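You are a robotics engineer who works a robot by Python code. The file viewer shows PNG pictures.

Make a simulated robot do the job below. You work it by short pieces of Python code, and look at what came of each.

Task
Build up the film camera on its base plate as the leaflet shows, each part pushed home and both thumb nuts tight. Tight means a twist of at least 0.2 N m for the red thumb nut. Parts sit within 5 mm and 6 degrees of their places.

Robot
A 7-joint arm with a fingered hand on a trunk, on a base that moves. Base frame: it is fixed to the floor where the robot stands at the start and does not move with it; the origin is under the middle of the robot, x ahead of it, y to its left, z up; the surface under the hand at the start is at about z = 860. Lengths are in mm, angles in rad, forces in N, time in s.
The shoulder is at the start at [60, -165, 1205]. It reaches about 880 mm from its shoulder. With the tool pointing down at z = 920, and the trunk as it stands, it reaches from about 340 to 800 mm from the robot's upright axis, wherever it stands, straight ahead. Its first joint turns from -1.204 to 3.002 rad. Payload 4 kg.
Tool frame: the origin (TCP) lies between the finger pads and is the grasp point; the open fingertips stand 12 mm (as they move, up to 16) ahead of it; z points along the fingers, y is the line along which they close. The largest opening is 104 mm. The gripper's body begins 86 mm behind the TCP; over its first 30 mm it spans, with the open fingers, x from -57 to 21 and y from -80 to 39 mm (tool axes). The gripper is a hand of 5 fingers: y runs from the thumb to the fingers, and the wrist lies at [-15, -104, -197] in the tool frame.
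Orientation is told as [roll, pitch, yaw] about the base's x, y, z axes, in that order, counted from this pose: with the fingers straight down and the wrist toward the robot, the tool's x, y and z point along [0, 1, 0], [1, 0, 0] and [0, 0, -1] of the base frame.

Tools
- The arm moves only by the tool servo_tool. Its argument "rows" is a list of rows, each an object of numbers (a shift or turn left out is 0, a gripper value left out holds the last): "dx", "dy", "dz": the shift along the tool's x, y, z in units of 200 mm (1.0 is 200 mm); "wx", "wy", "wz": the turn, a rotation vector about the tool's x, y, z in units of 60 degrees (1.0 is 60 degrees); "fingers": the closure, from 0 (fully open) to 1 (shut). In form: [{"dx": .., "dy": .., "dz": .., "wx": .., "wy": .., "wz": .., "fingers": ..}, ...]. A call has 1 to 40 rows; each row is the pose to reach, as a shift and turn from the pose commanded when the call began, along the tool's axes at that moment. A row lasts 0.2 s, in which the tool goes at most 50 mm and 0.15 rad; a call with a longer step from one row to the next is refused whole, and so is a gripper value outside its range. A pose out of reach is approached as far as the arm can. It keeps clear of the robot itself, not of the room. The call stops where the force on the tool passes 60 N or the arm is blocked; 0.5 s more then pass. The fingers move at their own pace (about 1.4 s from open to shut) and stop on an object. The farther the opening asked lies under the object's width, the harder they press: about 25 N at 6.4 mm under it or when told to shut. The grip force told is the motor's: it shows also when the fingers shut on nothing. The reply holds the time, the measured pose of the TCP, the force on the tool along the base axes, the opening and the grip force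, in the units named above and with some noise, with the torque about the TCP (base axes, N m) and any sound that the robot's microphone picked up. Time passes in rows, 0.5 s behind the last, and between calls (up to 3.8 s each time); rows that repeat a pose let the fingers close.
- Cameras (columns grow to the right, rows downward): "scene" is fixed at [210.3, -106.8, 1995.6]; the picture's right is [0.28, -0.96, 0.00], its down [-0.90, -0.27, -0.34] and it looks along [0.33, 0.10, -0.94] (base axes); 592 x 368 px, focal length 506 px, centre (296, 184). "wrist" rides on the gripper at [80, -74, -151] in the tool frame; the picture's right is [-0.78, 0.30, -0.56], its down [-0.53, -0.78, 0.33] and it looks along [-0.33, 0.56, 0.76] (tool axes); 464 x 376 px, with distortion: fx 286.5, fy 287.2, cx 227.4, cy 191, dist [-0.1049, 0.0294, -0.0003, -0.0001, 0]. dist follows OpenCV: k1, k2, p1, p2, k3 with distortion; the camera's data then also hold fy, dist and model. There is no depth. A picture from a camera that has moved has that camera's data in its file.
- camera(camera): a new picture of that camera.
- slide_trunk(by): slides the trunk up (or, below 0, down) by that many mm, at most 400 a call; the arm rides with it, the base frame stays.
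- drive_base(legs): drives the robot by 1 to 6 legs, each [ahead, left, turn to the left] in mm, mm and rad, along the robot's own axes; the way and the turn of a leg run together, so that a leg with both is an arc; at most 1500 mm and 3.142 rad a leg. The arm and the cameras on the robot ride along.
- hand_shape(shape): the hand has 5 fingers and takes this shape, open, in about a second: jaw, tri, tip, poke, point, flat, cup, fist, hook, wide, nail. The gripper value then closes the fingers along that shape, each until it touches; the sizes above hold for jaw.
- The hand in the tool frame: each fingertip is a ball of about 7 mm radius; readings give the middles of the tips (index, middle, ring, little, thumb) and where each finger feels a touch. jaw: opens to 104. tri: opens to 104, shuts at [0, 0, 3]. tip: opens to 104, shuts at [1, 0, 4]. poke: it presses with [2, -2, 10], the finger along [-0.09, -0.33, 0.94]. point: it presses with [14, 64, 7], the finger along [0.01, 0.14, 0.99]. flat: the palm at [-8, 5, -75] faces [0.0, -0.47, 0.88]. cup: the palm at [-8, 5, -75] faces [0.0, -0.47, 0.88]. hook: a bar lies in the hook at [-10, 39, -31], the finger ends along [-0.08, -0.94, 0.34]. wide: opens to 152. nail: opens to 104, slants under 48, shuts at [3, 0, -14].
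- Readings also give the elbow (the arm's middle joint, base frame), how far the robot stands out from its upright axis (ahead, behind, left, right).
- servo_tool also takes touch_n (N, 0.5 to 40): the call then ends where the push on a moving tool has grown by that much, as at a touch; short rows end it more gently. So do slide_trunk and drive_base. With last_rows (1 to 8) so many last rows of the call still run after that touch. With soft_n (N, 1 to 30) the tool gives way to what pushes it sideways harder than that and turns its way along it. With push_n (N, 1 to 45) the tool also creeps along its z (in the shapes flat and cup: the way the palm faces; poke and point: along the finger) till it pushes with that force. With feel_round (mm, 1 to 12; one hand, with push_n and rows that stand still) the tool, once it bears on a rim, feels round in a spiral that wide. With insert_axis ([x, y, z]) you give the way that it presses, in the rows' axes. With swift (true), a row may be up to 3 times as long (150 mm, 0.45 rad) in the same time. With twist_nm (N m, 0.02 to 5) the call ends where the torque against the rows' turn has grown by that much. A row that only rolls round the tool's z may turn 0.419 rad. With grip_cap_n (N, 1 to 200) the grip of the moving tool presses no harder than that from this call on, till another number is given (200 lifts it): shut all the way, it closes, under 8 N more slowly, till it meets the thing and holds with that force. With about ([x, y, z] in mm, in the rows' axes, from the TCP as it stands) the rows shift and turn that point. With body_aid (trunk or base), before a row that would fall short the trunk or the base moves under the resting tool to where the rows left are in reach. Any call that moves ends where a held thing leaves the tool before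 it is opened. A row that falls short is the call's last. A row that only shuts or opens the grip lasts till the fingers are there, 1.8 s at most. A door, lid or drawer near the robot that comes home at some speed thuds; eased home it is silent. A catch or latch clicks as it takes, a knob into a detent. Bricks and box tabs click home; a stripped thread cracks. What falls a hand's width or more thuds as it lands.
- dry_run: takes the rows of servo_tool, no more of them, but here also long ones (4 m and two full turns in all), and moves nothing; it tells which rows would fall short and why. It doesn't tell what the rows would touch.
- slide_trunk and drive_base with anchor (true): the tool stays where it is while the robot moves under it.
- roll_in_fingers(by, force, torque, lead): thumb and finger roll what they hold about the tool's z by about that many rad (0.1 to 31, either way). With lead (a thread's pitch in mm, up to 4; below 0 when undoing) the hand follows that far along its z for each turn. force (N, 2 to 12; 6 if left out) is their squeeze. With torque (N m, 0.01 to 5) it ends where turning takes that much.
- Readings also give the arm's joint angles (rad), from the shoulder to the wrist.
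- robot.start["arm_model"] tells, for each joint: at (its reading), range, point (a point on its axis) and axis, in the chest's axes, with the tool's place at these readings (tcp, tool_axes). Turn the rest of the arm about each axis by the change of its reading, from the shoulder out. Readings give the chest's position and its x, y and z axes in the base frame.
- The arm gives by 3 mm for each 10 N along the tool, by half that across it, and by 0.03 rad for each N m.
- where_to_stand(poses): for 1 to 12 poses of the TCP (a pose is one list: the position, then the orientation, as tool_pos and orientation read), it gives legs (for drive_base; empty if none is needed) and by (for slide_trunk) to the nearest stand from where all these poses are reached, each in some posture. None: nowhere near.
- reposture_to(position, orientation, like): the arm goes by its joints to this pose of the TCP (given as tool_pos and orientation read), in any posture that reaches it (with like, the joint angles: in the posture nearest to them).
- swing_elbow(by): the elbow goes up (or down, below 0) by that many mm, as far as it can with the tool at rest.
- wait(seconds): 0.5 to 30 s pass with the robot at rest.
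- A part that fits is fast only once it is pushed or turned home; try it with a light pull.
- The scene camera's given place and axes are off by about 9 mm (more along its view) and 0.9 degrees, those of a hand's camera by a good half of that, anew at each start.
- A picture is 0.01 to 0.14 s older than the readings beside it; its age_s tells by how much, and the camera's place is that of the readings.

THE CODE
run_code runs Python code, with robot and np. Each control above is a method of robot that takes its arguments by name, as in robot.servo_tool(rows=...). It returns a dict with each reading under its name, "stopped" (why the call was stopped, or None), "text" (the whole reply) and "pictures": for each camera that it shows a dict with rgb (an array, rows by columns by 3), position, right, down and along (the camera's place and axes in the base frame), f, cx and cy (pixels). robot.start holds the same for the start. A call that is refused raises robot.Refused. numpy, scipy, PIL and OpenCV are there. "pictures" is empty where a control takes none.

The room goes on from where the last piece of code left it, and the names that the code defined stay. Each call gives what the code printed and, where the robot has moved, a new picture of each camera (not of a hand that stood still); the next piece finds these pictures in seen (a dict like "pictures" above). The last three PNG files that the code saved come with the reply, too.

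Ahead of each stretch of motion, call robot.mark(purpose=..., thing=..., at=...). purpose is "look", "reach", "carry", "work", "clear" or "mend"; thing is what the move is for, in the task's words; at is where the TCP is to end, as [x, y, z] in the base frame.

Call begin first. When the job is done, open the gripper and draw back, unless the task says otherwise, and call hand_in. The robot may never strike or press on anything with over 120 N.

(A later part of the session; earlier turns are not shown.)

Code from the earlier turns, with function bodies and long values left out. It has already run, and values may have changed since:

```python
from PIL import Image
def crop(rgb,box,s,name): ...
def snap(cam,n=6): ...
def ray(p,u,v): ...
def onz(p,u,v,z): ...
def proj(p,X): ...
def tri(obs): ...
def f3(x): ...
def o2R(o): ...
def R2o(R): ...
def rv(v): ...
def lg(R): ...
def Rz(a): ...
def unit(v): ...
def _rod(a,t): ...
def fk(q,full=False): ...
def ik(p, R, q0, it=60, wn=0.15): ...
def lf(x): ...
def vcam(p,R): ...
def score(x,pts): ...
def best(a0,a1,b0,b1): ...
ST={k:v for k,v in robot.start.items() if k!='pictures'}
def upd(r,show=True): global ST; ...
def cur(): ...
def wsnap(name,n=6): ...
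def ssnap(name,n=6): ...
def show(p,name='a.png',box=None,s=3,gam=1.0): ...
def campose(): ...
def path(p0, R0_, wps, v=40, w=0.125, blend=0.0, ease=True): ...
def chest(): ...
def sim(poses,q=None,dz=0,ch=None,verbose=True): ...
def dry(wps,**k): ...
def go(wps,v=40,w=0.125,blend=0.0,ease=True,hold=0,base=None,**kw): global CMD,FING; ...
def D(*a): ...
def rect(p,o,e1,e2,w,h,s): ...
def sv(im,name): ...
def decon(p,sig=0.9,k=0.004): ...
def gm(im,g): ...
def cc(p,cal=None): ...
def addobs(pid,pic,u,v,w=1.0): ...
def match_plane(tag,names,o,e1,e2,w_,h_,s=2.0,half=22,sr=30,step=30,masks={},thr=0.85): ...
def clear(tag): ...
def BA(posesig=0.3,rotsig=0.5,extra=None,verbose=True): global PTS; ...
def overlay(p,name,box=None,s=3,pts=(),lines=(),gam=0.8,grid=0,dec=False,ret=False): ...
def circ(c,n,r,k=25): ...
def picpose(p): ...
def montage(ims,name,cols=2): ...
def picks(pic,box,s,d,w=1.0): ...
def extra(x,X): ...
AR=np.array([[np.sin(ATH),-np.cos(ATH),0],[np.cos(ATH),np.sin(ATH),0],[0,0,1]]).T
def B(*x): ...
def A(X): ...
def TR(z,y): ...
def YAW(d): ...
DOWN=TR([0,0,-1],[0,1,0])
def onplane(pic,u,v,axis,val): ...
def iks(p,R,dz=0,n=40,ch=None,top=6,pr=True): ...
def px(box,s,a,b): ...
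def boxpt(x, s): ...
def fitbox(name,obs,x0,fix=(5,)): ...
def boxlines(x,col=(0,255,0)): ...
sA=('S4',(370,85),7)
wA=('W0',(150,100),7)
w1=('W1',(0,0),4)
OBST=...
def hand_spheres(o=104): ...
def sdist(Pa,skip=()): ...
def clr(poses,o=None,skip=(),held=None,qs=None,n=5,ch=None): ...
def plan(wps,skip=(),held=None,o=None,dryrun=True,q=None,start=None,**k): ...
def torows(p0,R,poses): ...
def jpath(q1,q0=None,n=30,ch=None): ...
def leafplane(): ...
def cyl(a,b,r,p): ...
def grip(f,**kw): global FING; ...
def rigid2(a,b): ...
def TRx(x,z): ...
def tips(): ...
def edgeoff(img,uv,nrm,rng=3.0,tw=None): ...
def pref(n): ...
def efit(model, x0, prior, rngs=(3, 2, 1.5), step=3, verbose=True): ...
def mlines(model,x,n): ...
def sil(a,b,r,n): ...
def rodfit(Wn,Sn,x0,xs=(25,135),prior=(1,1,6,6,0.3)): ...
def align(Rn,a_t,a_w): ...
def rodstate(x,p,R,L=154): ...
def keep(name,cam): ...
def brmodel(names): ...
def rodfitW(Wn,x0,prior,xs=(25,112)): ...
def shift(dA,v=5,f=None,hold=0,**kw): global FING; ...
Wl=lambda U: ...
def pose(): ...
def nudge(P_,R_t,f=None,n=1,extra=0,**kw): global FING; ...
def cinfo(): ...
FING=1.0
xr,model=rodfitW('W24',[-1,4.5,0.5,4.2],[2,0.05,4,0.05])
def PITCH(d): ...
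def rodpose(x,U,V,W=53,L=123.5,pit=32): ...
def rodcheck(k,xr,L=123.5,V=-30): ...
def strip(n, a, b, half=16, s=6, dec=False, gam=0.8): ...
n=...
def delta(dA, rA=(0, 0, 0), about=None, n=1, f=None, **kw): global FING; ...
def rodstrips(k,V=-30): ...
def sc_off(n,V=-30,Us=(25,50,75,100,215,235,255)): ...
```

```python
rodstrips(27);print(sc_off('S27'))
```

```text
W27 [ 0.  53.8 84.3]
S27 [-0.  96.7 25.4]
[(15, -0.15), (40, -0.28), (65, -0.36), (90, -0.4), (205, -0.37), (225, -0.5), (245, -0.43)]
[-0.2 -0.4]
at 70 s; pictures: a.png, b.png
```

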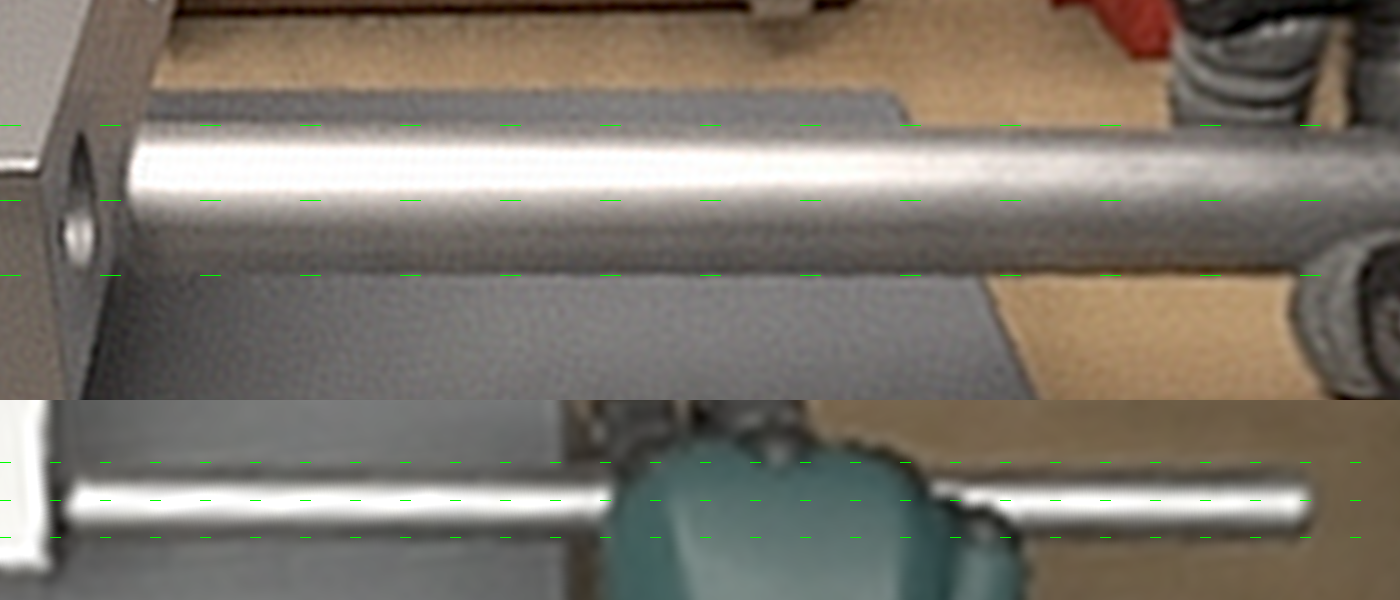

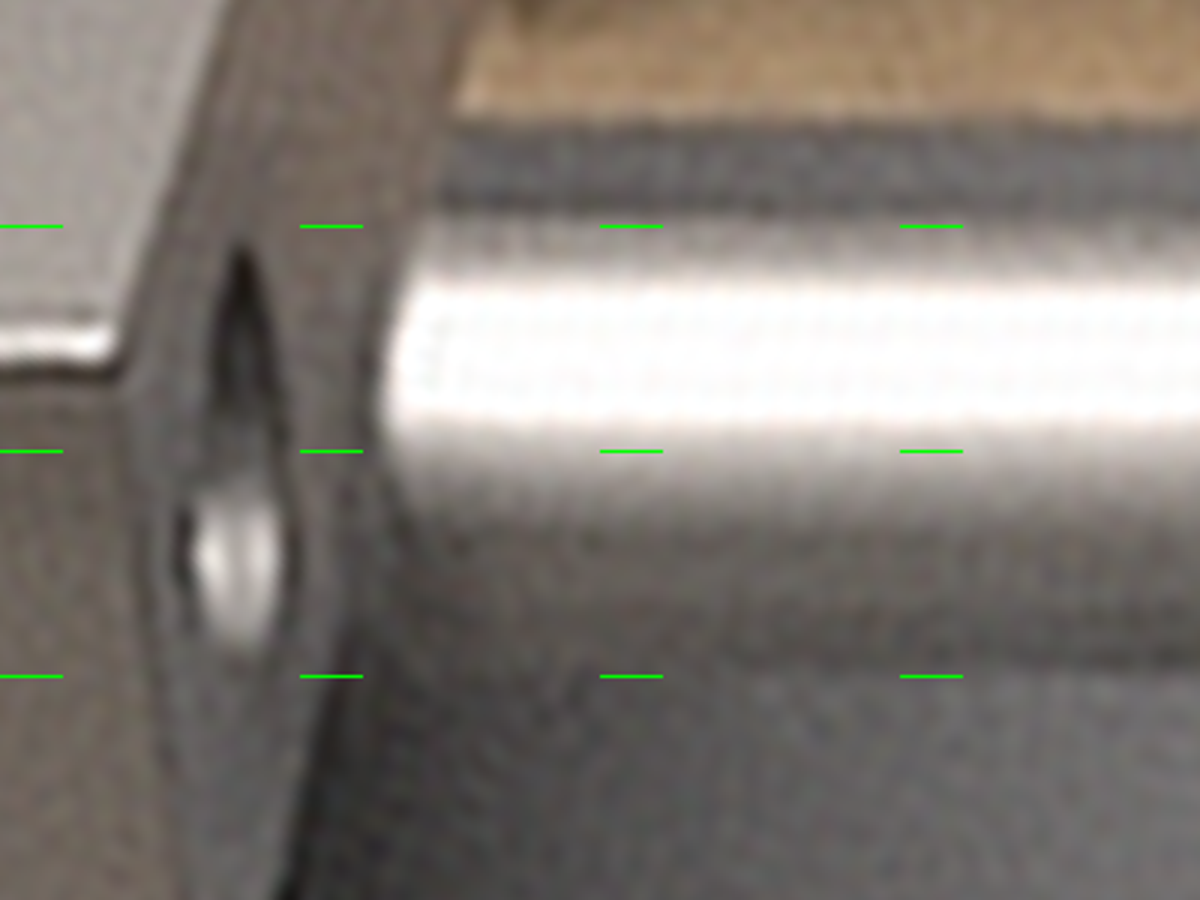

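```python
robot.mark(purpose='work',thing='rod',at=rodpose(xr,-80,-30)[0])
r=shift([-15,-0.2,-0.2],v=1.5,touch_n=3);cinfo()
```

```text
t 71.7 pos [512.0, -165.5, 919.8] ori [ -0.3 -32.1   9.9] F [1.1, -1.4, -1.1] T [-0.05, -0.02, -0.01] open 8.0 grip 14.3 | stop: stopped in row 7: the force on the tool changed by as much as was asked; the commanded pose now lies on the row's line, as far along as the tool got {'stopped in row 7': "the force on the tool changed by as much as was asked; the commanded pose now lies on the row's line, as far along as the tool got"}
  moved [-2.6  1.5  0.2] nowA [122.  -30.9  56.7] FA [ 1.6  0.8 -1.1] TA [0.01, -0.05, -0.01]
  tips [[8.6, 9.1, 3.6], [-8.0, 10.4, 3.9], [-0.2, -13.7, 3.3]] touch [[8.9, 5.0, 4.1], [-9.1, 5.5, 4.2], None, None, [-0.3, -9.2, 3.0]] dz [0.5, 0.3, None, None, -0.3]
at 72 s; pictures: scene, wrist
```

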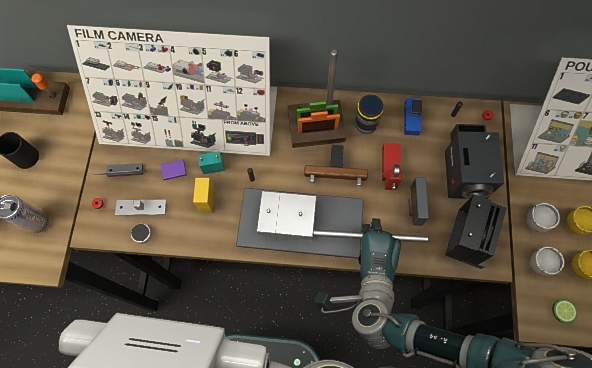

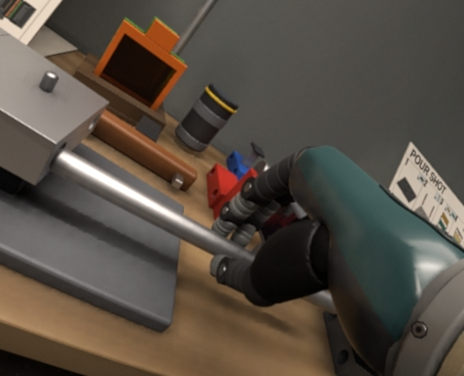

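```python
rodstrips(28);print(sc_off('S28'))
```

```text
W28 [-0.  54.5 83.8]
S28 [-0.  96.7 25.4]
[(15, -3.56), (40, -2.74), (65, -1.38), (90, -0.88), (205, 3.59), (225, 4.42), (245, 5.01)]
[-3.9  0.7]
at 72 s; pictures: a.png, b.png
```

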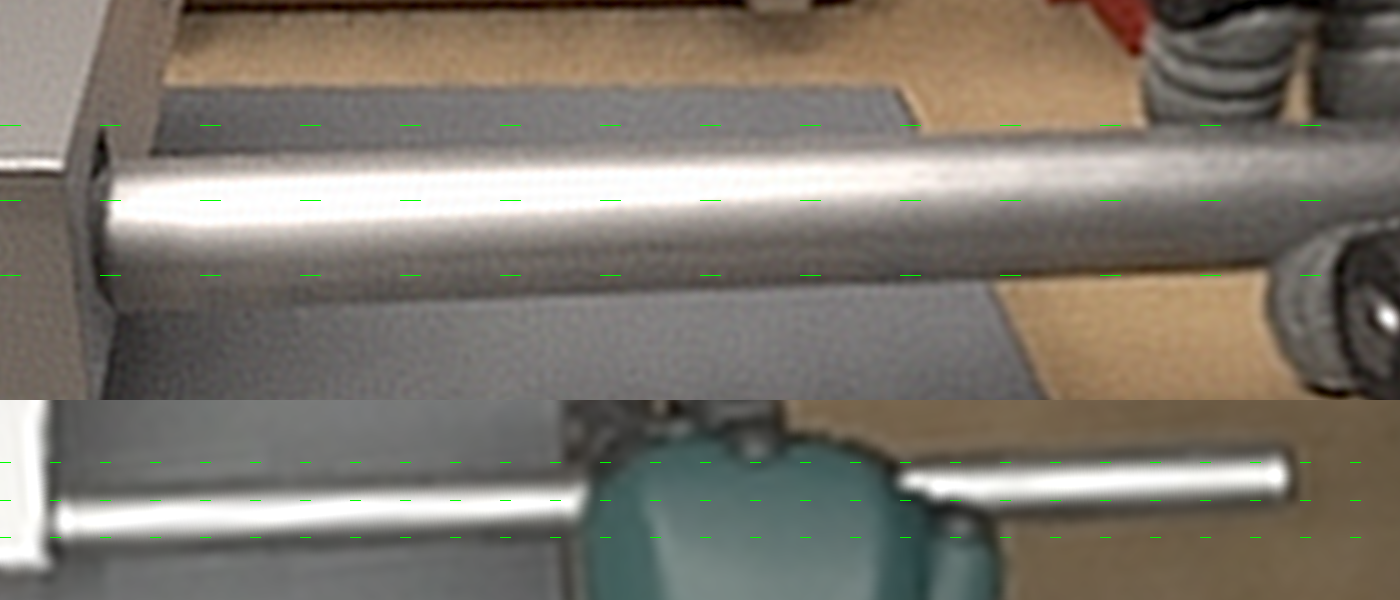

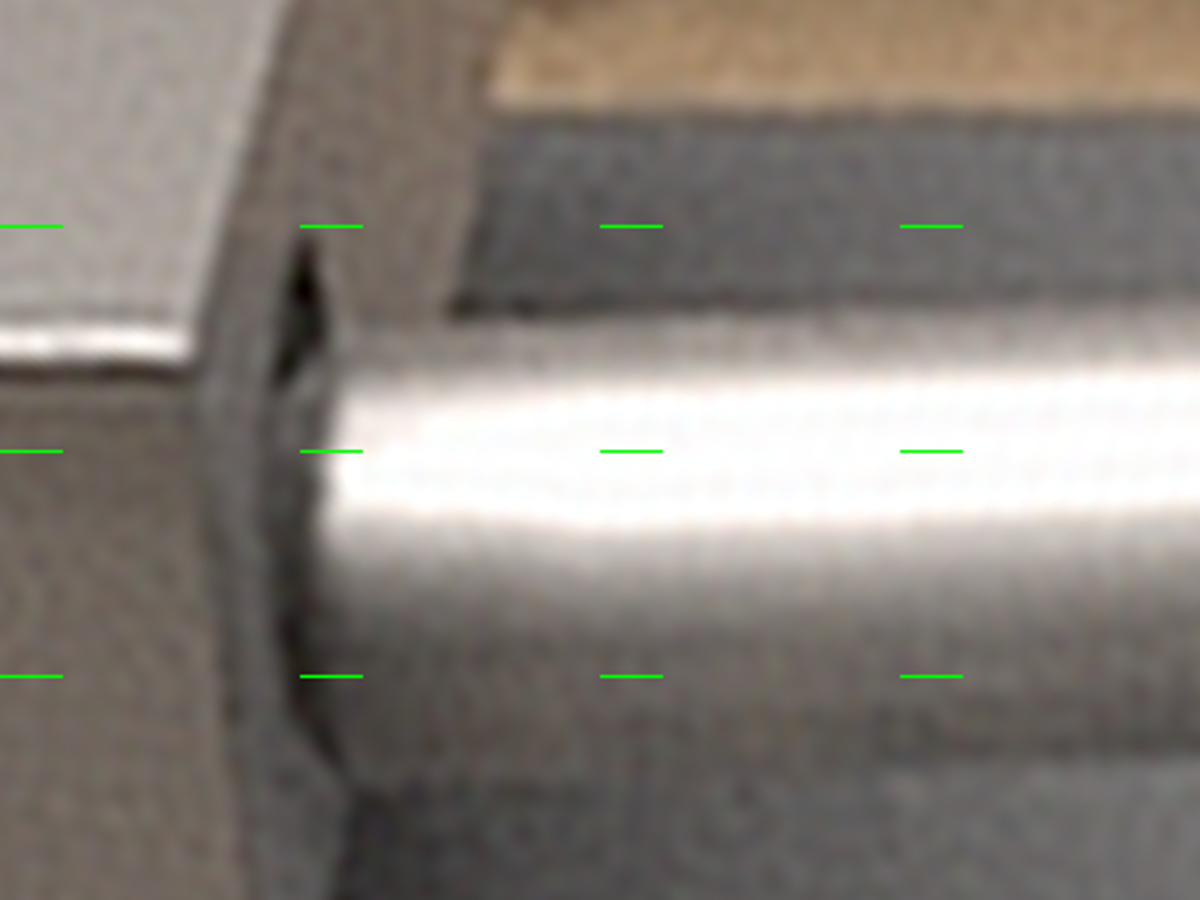

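```python
delta([1.5,-0.3,0.6],[0,0.9,-1.45],n=2);cinfo()
```

```text
t 72.3 pos [512.0, -165.4, 920.7] ori [  0.6 -31.9   7.7] F [-0.4, -0.4, -0.8] T [-0.01, 0.0, 0.02] open 7.4 grip 14.3 | stop: None 
  moved [-0.2 -0.4  1.7] [-0.1  0.9 -1.4] nowA [121.9 -31.3  58.3] FA [ 0.3 -0.5 -0.8] TA [-0.0, -0.01, 0.02]
  tips [[8.6, 9.1, 3.6], [-8.5, 10.7, 4.2], [-0.2, -13.7, 3.3]] touch [[8.9, 5.3, 3.7], [-8.8, 5.9, 4.0], None, None, [0.0, -8.5, 3.2]] dz [0.1, -0.2, None, None, -0.1]
at 72 s; pictures: scene, wrist
```

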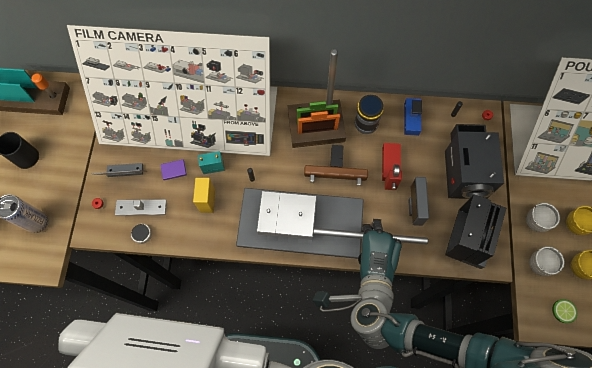

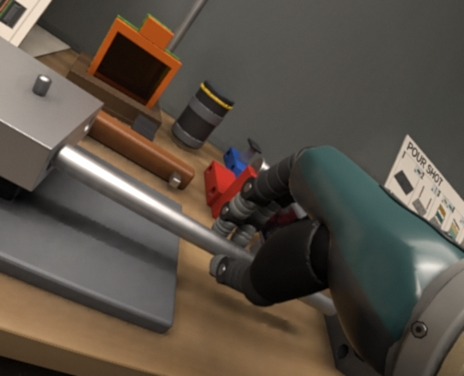

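```python
rodstrips(29);print(sc_off('S29'))
```

```text
W29 [-0.  56.3 82.6]
S29 [-0.  96.7 25.4]
[(15, -0.57), (40, -0.36), (65, -0.15), (90, 0.05), (205, 0.95), (225, 1.14), (245, 1.31)]
[-0.6  0.4]
at 72 s; pictures: a.png, b.png
```

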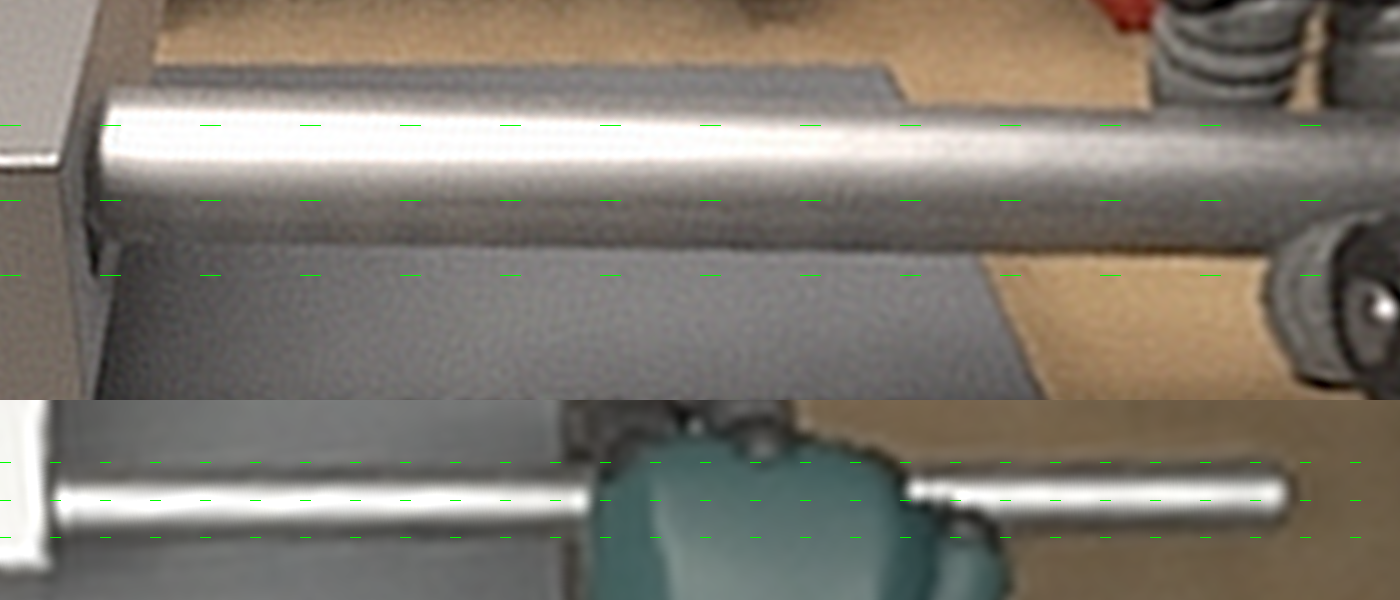

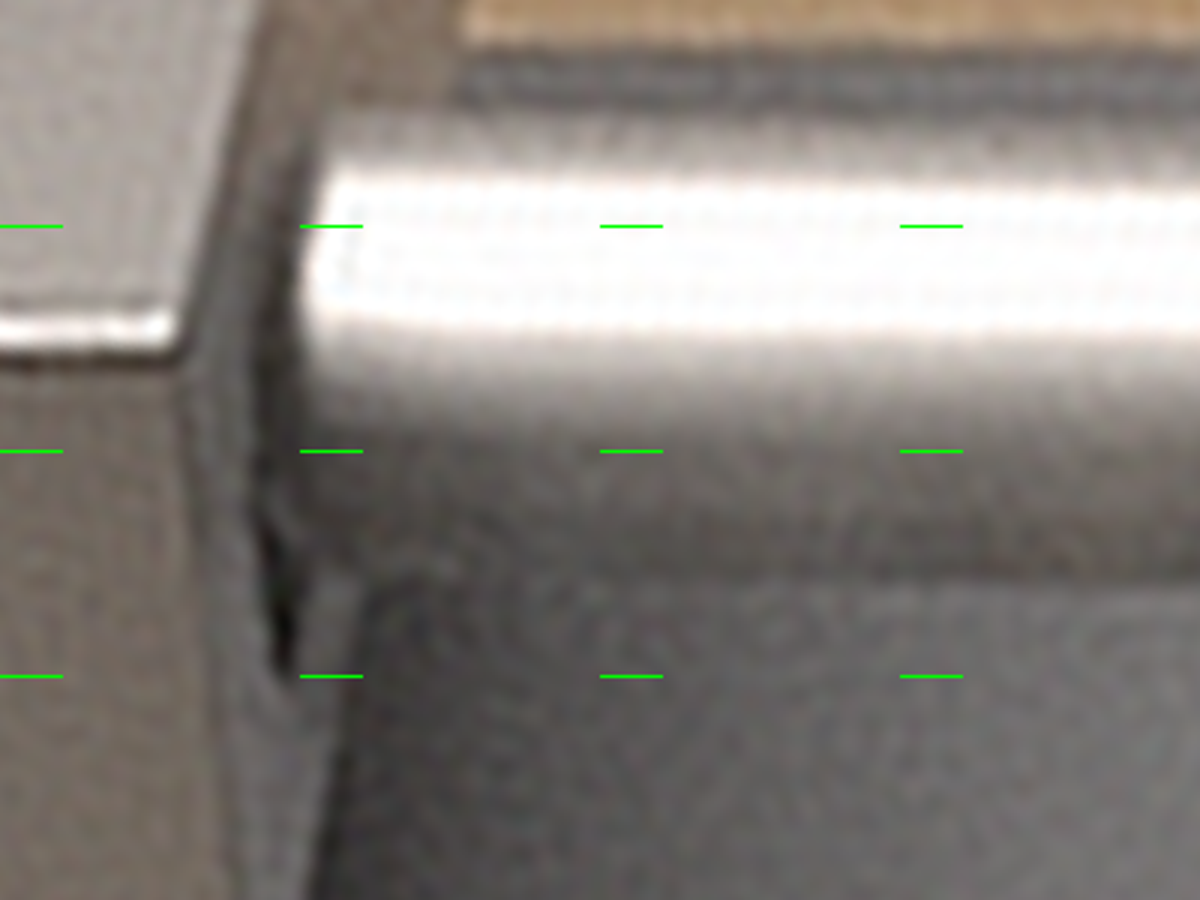

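```python
def seq(steps,about=None,f=None,**kw):
    # steps: list of (dA,rA deg) from the commanded pose, one row each
    global FING
    p,R=campose();f=FING if f is None else f;ps=[];c=p if about is None else B(about)
    for s in steps:
        Q=rv(AR@np.radians(s[1]));ps.append((c+Q@(p-c)+AR@np.array(s[0],float),Q@R,s[2] if len(s)>2 else f))
    r=upd(robot.servo_tool(rows=torows(p,R,ps),**kw));FING=ps[-1][2];p2,R2=campose()
    print('  moved',(p2-p)@AR,np.degrees(lg(R2@R.T))@AR,'nowA',A(p2),'FA',np.array(ST.get('mean force') or ST['force'])@AR,'TA',np.round(np.array(ST['ft_torque'])@AR,2).tolist());return r
rr=[0,-1.3,-0.65]
seq([([0,0.1,-1.5],np.array(rr)/2),([0,0.2,-3],rr),([0,0.2,-3],rr),([-2,0.2,-3],rr),([-4,0.2,-3],rr)]);cinfo()
```

```text
t 73.6 pos [512.4, -160.9, 916.7] ori [ -0.7 -32.1   7.9] F [-0.4, 0.2, -0.3] T [-0.01, 0.01, -0.01] open 7.4 grip 13.9 | stop: None 
  moved [-3.4 -1.1 -3.6] [-0.  -1.2 -0.5] nowA [118.4 -32.4  54.7] FA [-0.3 -0.4 -0.3] TA [-0.01, -0.01, -0.01]
  tips [[8.6, 9.1, 3.6], [-8.5, 10.7, 4.2], [-0.2, -13.7, 3.3]] touch [[8.2, 5.8, 3.8], [-8.7, 5.7, 4.0], None, None, [1.9, -9.6, 3.0]] dz [0.2, -0.2, None, None, -0.3]
at 74 s; pictures: scene, wrist
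```

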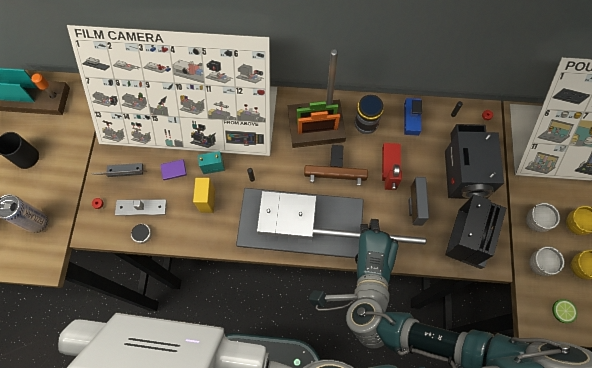

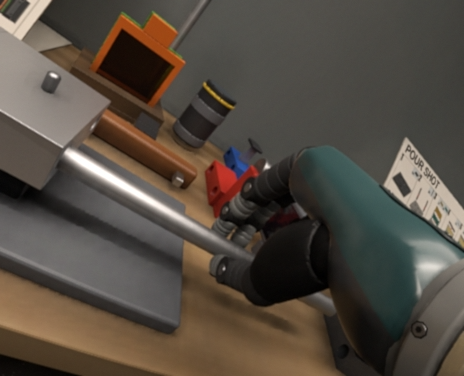

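```python
rodstrips(30);print(sc_off('S30'))
```

```text
W30 [-0.  54.2 84.1]
S30 [-0.  96.7 25.4]
[(15, -0.27), (40, -0.29), (65, -0.18), (90, -0.09), (205, 0.49), (225, 0.53), (245, 0.09)]
[-0.3  0. ]
at 74 s; pictures: a.png, b.png
```

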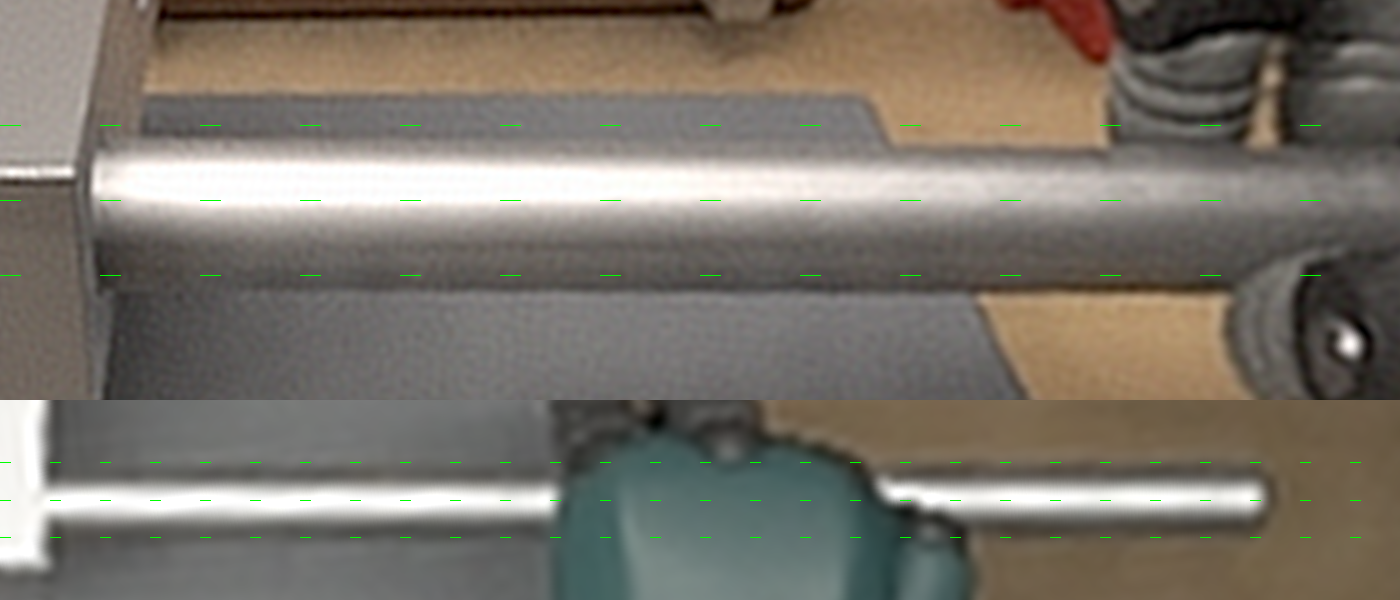

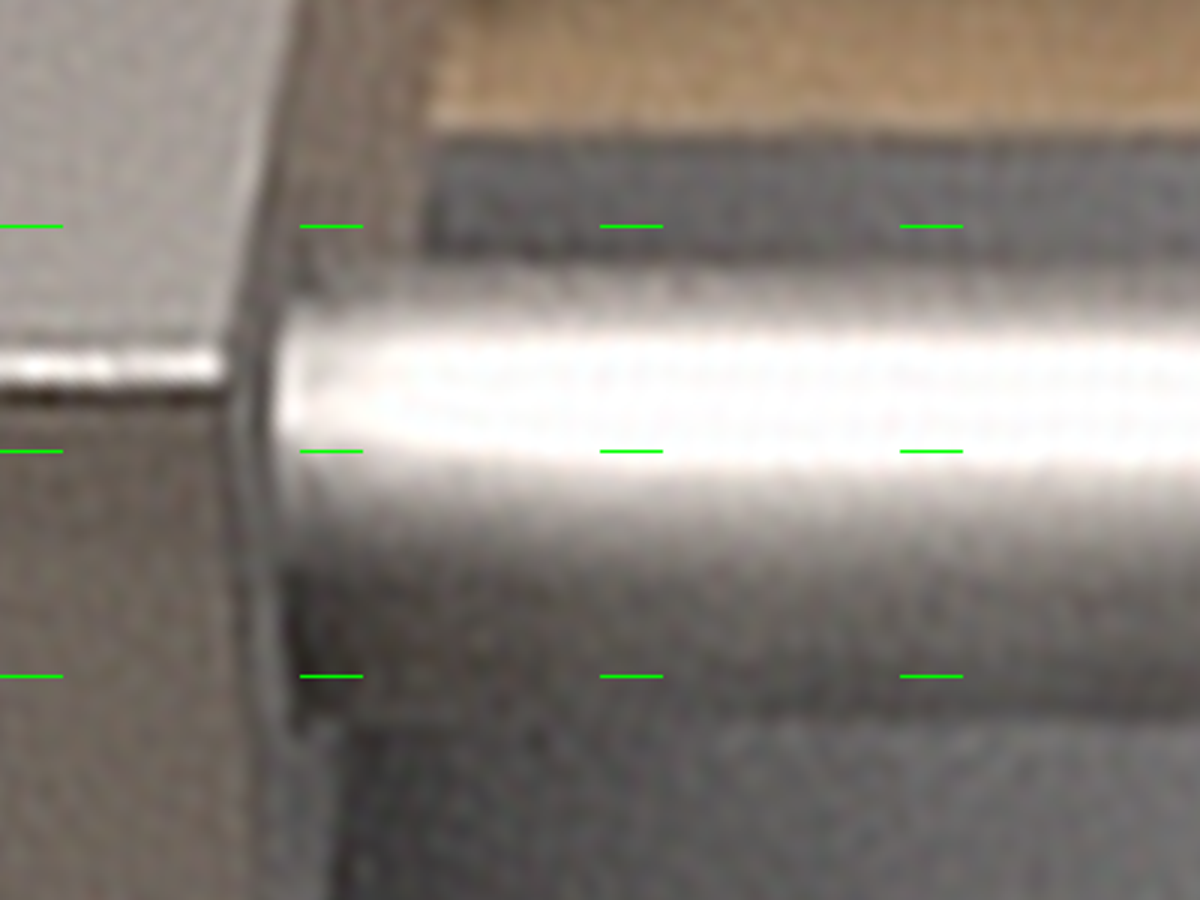

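```python
r=shift([-84,0,0.5],v=4,touch_n=7);cinfo();print(r['text'])
```

```text
t 78.7 pos [497.0, -86.3, 918.7] ori [ -1. -32.   8.] F [-0.6, -2.2, 2.8] T [0.05, 0.0, -0.01] open 8.4 grip 13.8 | stop: stopped in row 22: the force on the tool changed by as much as was asked; the commanded pose now lies on the row's line, as far along as the tool got {'stopped in row 22': "the force on the tool changed by as much as was asked; the commanded pose now lies on the row's line, as far along as the tool got"}
  moved [-77.6  -0.3   2.3] nowA [ 40.9 -32.7  57. ] FA [ 2.  -1.   2.8] TA [0.01, 0.05, -0.01]
  tips [[8.5, 8.8, 4.3], [-8.4, 10.2, 2.8], [0.1, -14.5, 3.5]] touch [[7.3, 5.3, 4.8], [-9.1, 6.3, 3.2], None, None, [0.2, -9.8, 2.8]] dz [0.5, 0.4, None, None, -0.7]
t: 78.7
tool_pos: [497.0, -86.3, 918.7]
orientation: [-0.018, -0.559, 0.139]
force: [-0.6, -2.2, 2.8]
ft_torque: [0.05, 0.0, -0.01]
opening: 8.4
grasp_force: 13.8
shape: tri
fingertips: [[8.5, 8.8, 4.3], [-8.4, 10.2, 2.8], [-24.7, -5.9, -64.9], [-36.8, -6.1, -70.7], [0.1, -14.5, 3.5]]
touch: [[7.3, 5.3, 4.8], [-9.1, 6.3, 3.2], -, -, [0.2, -9.8, 2.8]]
joint angles: [0.813, 1.094, -1.922, 2.365, -0.681, -1.492, 1.908]
elbow: [347.4, -411.1, 1161.1]
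joints allow a turn about the tool's z of: [2.094, -1.571]
trunk travel left (down, up): [-778.0, 132.0]
robot x, y, heading: [75.6, 1.9, 0.2]
stands out: [422.0, 240.0, 240.0, 531.0]
chest position: [82.0, -2.6, 1283.5]
chest axes: [[0.9801, 0.1987, -0.0009], [-0.1987, 0.9801, 0.0035], [0.0016, -0.0033, 1.0]]
stopped in row 22: the force on the tool changed by as much as was asked; the commanded pose now lies on the row's line, as far along as the tool got
at 79 s; pictures: scene, wrist
```

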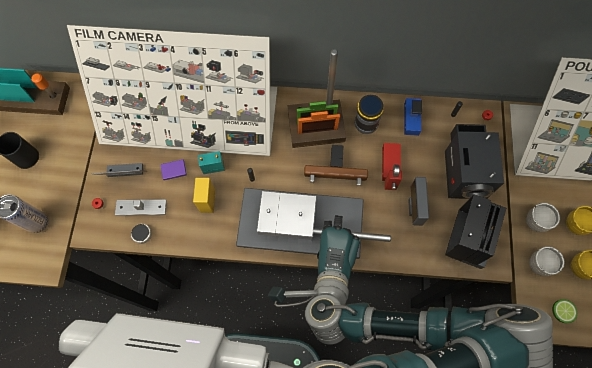

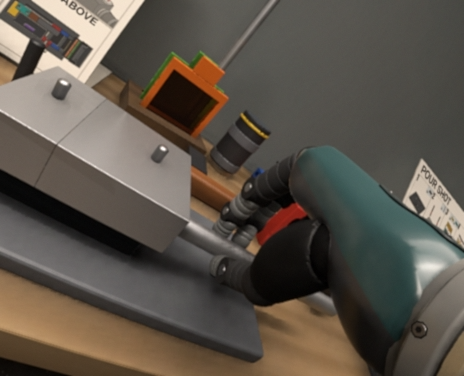

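```python
keep('W31','wrist');keep('S31','scene')
def model(x):
    f=lambda u,v,w:B(np.array([x[0],x[1],67.7])+YAW(x[2])@np.array([u,v,w]))
    return [(n,np.array([f(0,-15,0),f(0,44,0)])),(n,np.array([f(-10,-46,0),f(-117,-46,0)])),(n,np.array([f(-3,46,0),f(-117,46,0)])),(n,np.array([f(-120,-44,0),f(-120,44,0)]))]
def bridgepose(name):
    def model(x):
        f=lambda u,v,w:B(np.array([x[0],x[1],67.7])+YAW(x[2])@np.array([u,v,w]));n=name
        return [(n,np.array([f(0,-15,0),f(0,44,0)])),(n,np.array([f(-10,-46,0),f(-117,-46,0)])),(n,np.array([f(-3,46,0),f(-117,46,0)])),(n,np.array([f(-120,-44,0),f(-120,44,0)]))]
    return efit(model,[-1,-1,0],[5,5,3],rngs=(3,1.5,1))
bridgepose('S0');bridgepose('S31')
def rodend(n,V=-30,U0=140,U1=280):
    I,t,im=strip(n,B(U0,V,53),B(U1,V,53),half=20,s=5);pr=im.mean(2)[90:110].mean(0);i=np.where(pr>(pr.max()+np.median(pr[-20:]))/2)[0].max();return U0+i/5
print(rodend('S29'),rodend('S30'),rodend('S31'))
overlay('S31','a.png',(230,180,420,270),7,grid=10)
```

```text
fit [-0.88, -1.13, 0.03] sd [0.18, 0.26, 0.21] n 53 med px 0.13
fit [-0.89, -1.15, 0.0] sd [0.18, 0.26, 0.21] n 53 med px 0.12
246.0 241.8 166.4
at 79 s; pictures: a.png
```

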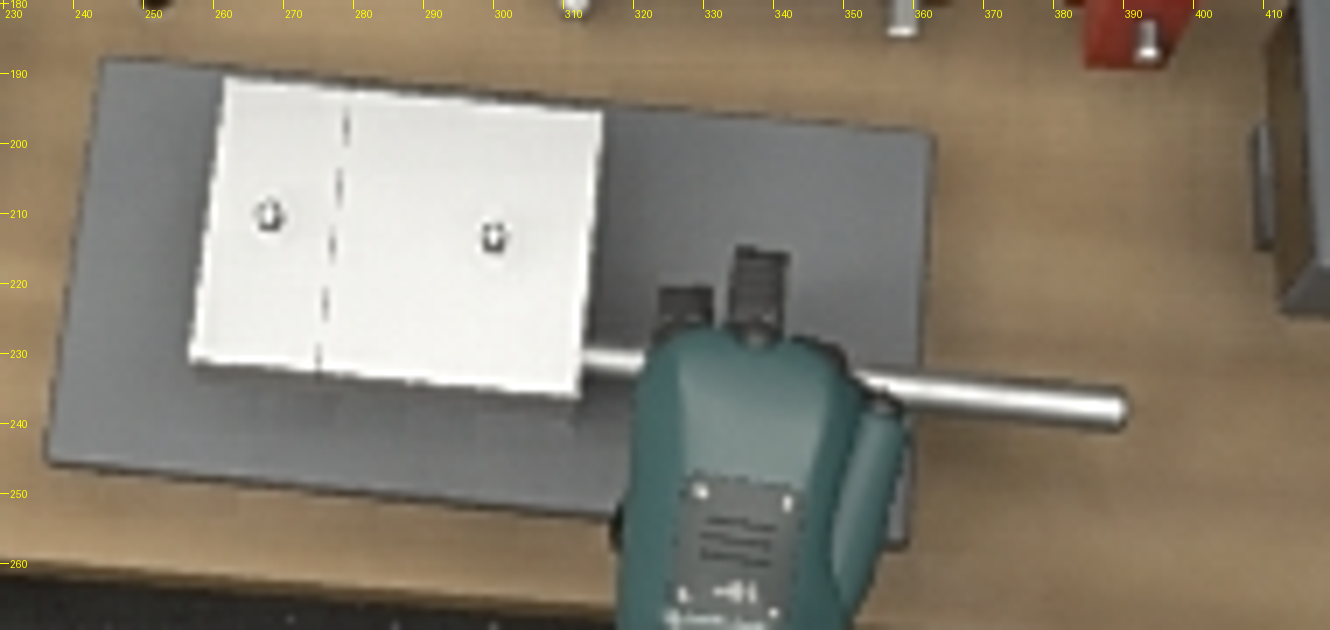

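```python
r=shift([5,0,0],v=1.5,touch_n=6);cinfo()
ssnap('St',1);print(rodend('St'))
```

```text
t 79.8 pos [496.6, -88.0, 917.8] ori [ -0.6 -32.1   8. ] F [-1.4, 2.5, 2.8] T [-0.02, 0.01, 0.03] open 7.5 grip 14.1 | stop: None 
  moved [ 2.2  0.7 -2.2] nowA [ 43.1 -32.   54.8] FA [-2.7 -0.9  2.8] TA [-0.01, -0.02, 0.03]
  tips [[8.7, 8.7, 4.1], [-9.3, 10.8, 3.8], [0.9, -14.3, 3.3]] touch [[6.9, 4.9, 4.5], [-9.1, 6.0, 4.2], None, None, [0.9, -9.0, 3.0]] dz [0.4, 0.4, None, None, -0.3]
167.4
at 80 s; pictures: scene, wrist
```

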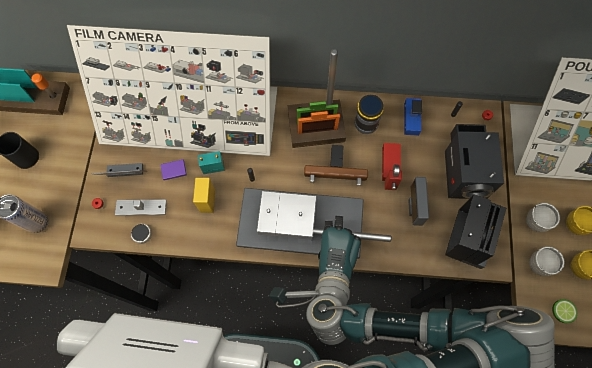

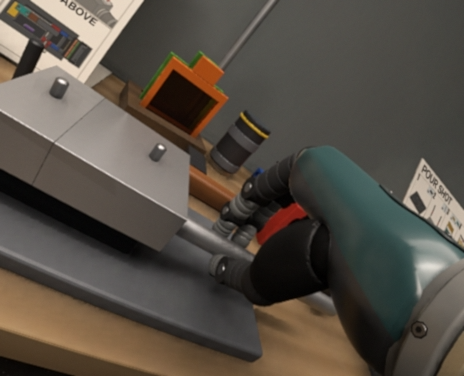

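```python
r=shift([-16,0,0.7],v=1.5,touch_n=16);cinfo();print(r['text'].split('chest axes')[1])
ssnap('St',2);print(rodend('St'));bridgepose('St')
```

```text
t 82.4 pos [495.8, -79.9, 917.6] ori [ -1.4 -32.    7.6] F [2.6, -12.3, 0.1] T [0.02, 0.03, -0.1] open 7.6 grip 14.2 | stop: None 
  moved [-7.5  0.9 -0. ] nowA [ 35.6 -31.1  54.8] FA [12.6  0.2  0.1] TA [-0.03, 0.03, -0.1]
  tips [[10.1, 8.9, 4.1], [-8.4, 11.5, 2.6], [-1.8, -14.6, 2.7]] touch [[8.5, 5.1, 3.6], [-8.6, 5.7, 2.3], None, None, [-2.2, -8.7, 2.8]] dz [-0.5, -0.3, None, None, 0.1]
: [[0.9802, 0.1983, -0.0012], [-0.1982, 0.9801, 0.0054], [0.0022, -0.005, 1.0]]
166.4
fit [-0.91, -1.14, 0.0] sd [0.18, 0.26, 0.21] n 53 med px 0.12
at 82 s; pictures: scene, wrist
```

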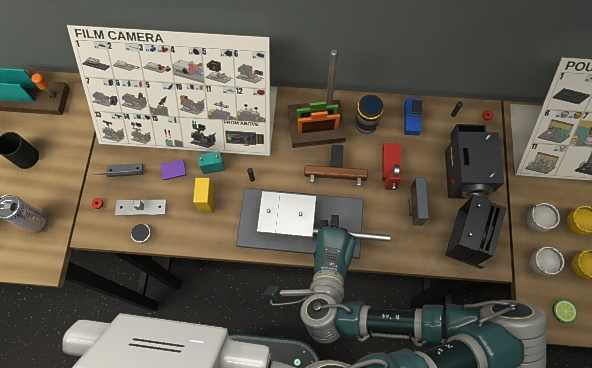

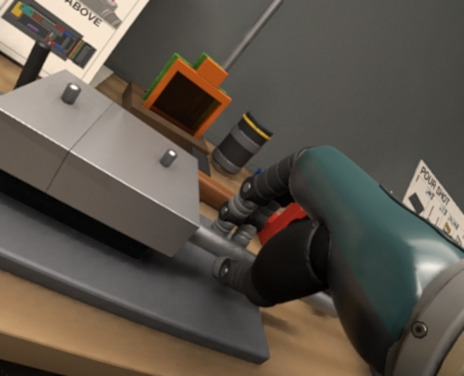

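```python
r=shift([17,0,0],v=2.5,hold=2);cinfo()
ssnap('St',2);print(rodend('St'))
```

```text
t 84.4 pos [499.2, -90.3, 918.4] ori [ -1. -32.   8.] F [-1.2, 3.2, 0.2] T [-0.05, -0.04, -0.01] open 6.3 grip 14.0 | stop: None 
  moved [10.6 -0.3  0.2] nowA [ 46.2 -31.4  55. ] FA [-1.3 -0.   0.4] TA [0.03, -0.06, -0.01]
  tips [[10.1, 8.9, 4.1], [-7.2, 10.6, 2.5], [1.9, -14.0, 3.9]] touch [[10.0, 5.1, 3.5], [-8.7, 5.1, 3.4], None, None, [1.9, -9.4, 3.2]] dz [-0.6, 0.9, None, None, -0.7]
173.6
at 84 s; pictures: scene, wrist
```

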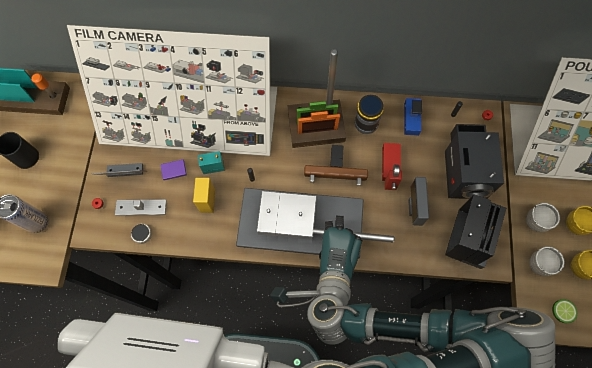

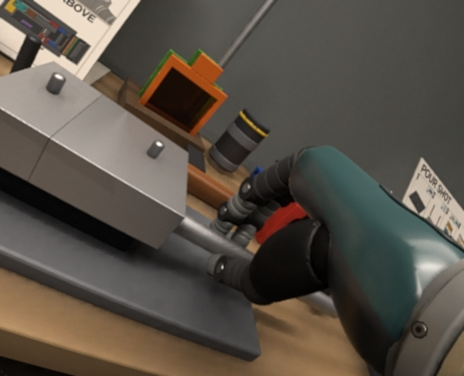

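```python
r=shift([-36,0,0],v=3,touch_n=26,grip_cap_n=200);cinfo();print(r['text'].split('chest axes')[1])
ssnap('St',2);print(rodend('St'));bridgepose('St')
```

```text
t 87.3 pos [496.0, -63.0, 912.7] ori [ -1.5 -31.8   7.4] F [7.4, -15.2, -14.2] T [0.17, 0.04, -0.04] open 3.7 grip 24.8 | stop: None 
  moved [-29.1   4.2  -7. ] nowA [ 17.1 -27.2  48. ] FA [ 16.3   4.3 -14.2] TA [-0.01, 0.17, -0.04]
  tips [[7.1, 6.0, 2.9], [-7.0, 7.8, 2.8], [-8.0, -10.8, 2.3]] touch [[6.9, 5.4, -3.0], [-7.1, 4.8, 0.2], None, None, [-7.1, -7.8, -2.9]] dz [-5.9, -2.6, None, None, -5.2]
: [[0.98, 0.1992, -0.0037], [-0.1992, 0.9799, 0.0058], [0.0048, -0.005, 1.0]]
166.2
fit [-1.14, -1.32, -0.08] sd [0.18, 0.26, 0.21] n 53 med px 0.14
at 87 s; pictures: scene, wrist
```

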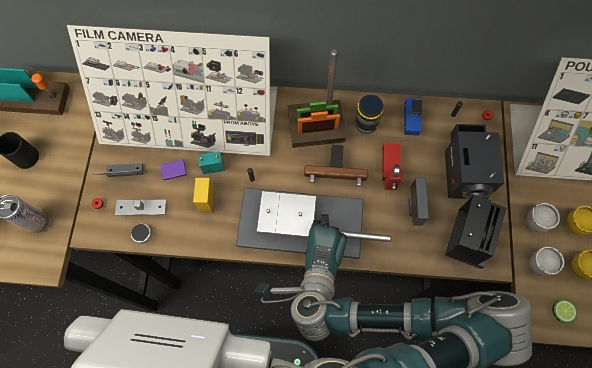

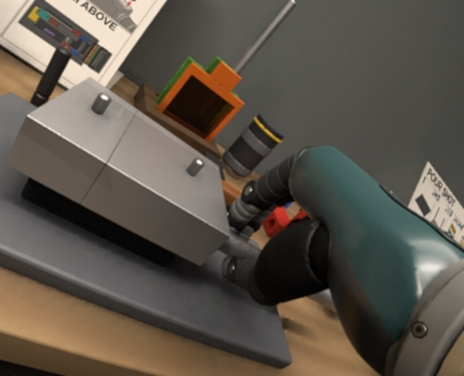

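```python
robot.mark(purpose='clear',thing='rod',at=B(60,-70,130))
seq([([5,0,0],[0,0,0],1.0),([7,0,0],[0,0,0],0.85),([7,0,0],[0,0,0],0.65),([8,0,0],[0,0,0],0.6),([10,0,0],[0,0,0],0.6)]);cinfo()
ssnap('St',2);print(rodend('St'));bridgepose('St')
```

```text
t 89.6 pos [492.5, -65.5, 916.9] ori [ -1. -32.   8.] F [0.2, -0.9, -0.2] T [0.0, 0.02, 0.0] open 43.1 grip 0.0 | stop: None 
  moved [ 2.7 -4.1  8. ] [0.3 0.3 0.5] nowA [ 19.8 -31.3  56. ] FA [ 0.9  0.  -0.2] TA [-0.02, 0.0, 0.0]
  tips [[8.9, 27.1, 3.8], [-8.4, 27.5, 3.8], [-1.6, -28.5, 1.7]] touch [None, None, None, None, None] dz [None, None, None, None, None]
166.0
fit [-1.18, -1.42, -0.11] sd [0.17, 0.26, 0.21] n 53 med px 0.12
at 90 s; pictures: scene, wrist
```

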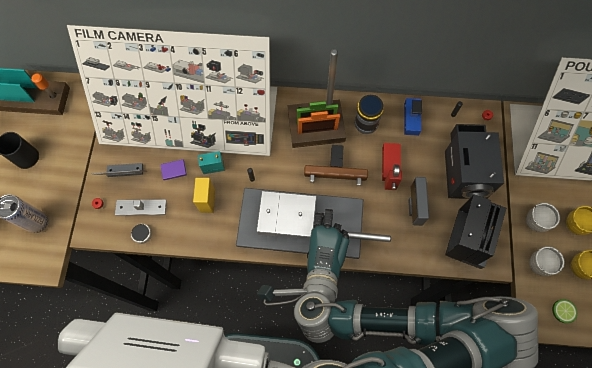

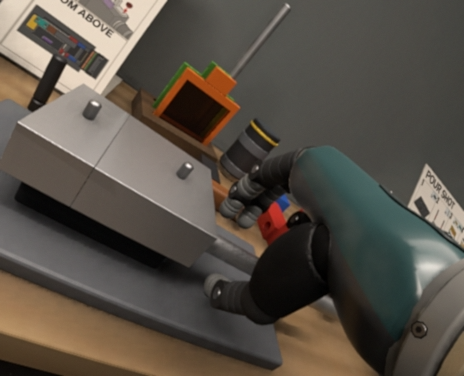

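```python
OBST['rodN']=np.array([45,-30,0,250,15,45.5,60.5])
w14=('W14',(0,0),3)
xm=fitbox('monitor',[sA+({(-1,1,1):(320,647),(1,1,1):(389,647),(1,-1,1):(411,932),(-1,-1,1):(338,932)},),wA+({(-1,1,1):(217,491),(1,1,1):(297,519),(1,-1,1):(247,871),(-1,-1,1):(161,848),(-1,-1,0):(69,906),(1,-1,0):(144,927)},),w1+({(-1,1,1):(836,1087),(1,1,1):(878,1106)},),
  w14+({(-1,-1,1):(645,900),(1,-1,1):(684,952),(-1,-1,0):(563,903),(1,-1,0):(594,950)},),sA+({(-1,-1,0):(301,978),(1,-1,0):(368,982)},)],[228,60,5,22,93,20,81],fix=())
OBST['monitor']=xm.copy();OBST['monitor'][5]=0
montage([overlay('W14',None,(170,260,260,330),8,lines=boxlines(xm),dec=True,ret=True),overlay('W1',None,(165,260,235,340),8,lines=boxlines(xm),dec=True,ret=True)],'a.png')
RM=YAW(-90+xm[2])@DOWN;GM=B(xm[0],xm[1],xm[6]-16)
p_,R_=campose()
wps=[(p_-R_[:,2]*45+AR@[15,0,10],R_,0.6),(B(140,10,150),YAW(-45)@DOWN,0.55),(GM+[0,0,60],RM,0.5)]
_=plan(wps+[(GM,RM),(GM+[0,0,60],RM,0.8),(B(0,-30,185),YAW(-40)@DOWN),(B(-255,-55,140),DOWN),(B(-255,-55,66),DOWN)],skip=('monitor',))
```

```text
monitor [227.2  58.8   5.7  20.8  92.5  26.5  83.1] rms 0.61
rows 34 err 53.7 q [1.39, 0.06, -1.96, 2.04, 0.66, -1.63, 2.13] margin [1.46, 0.46, 0.6, 0.02, 1.94, 0.02, 0.73] elbowA [ 38.6 -29.9 355.1]
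clear: [('rodN', 13, 'row0', 's10'), ('bridge', 14, 'row0', 's0'), ('yellow', 26, 'row33', 's1'), ('hood', 28, 'row15', 's16'), ('plate', 35, 'row0', 's18')]
would fall short: row 3, 4, 5, 6, 7, 8, 9, 10 (row 3: joint 4 at its end (1 is at the shoulder); short by 18.0 mm and 0.087 rad; another posture of the arm reaches the last pose; with body_aid the robot looks for a place from which the rows are in reach)
at 90 s; pictures: scene, wrist, a.png
```

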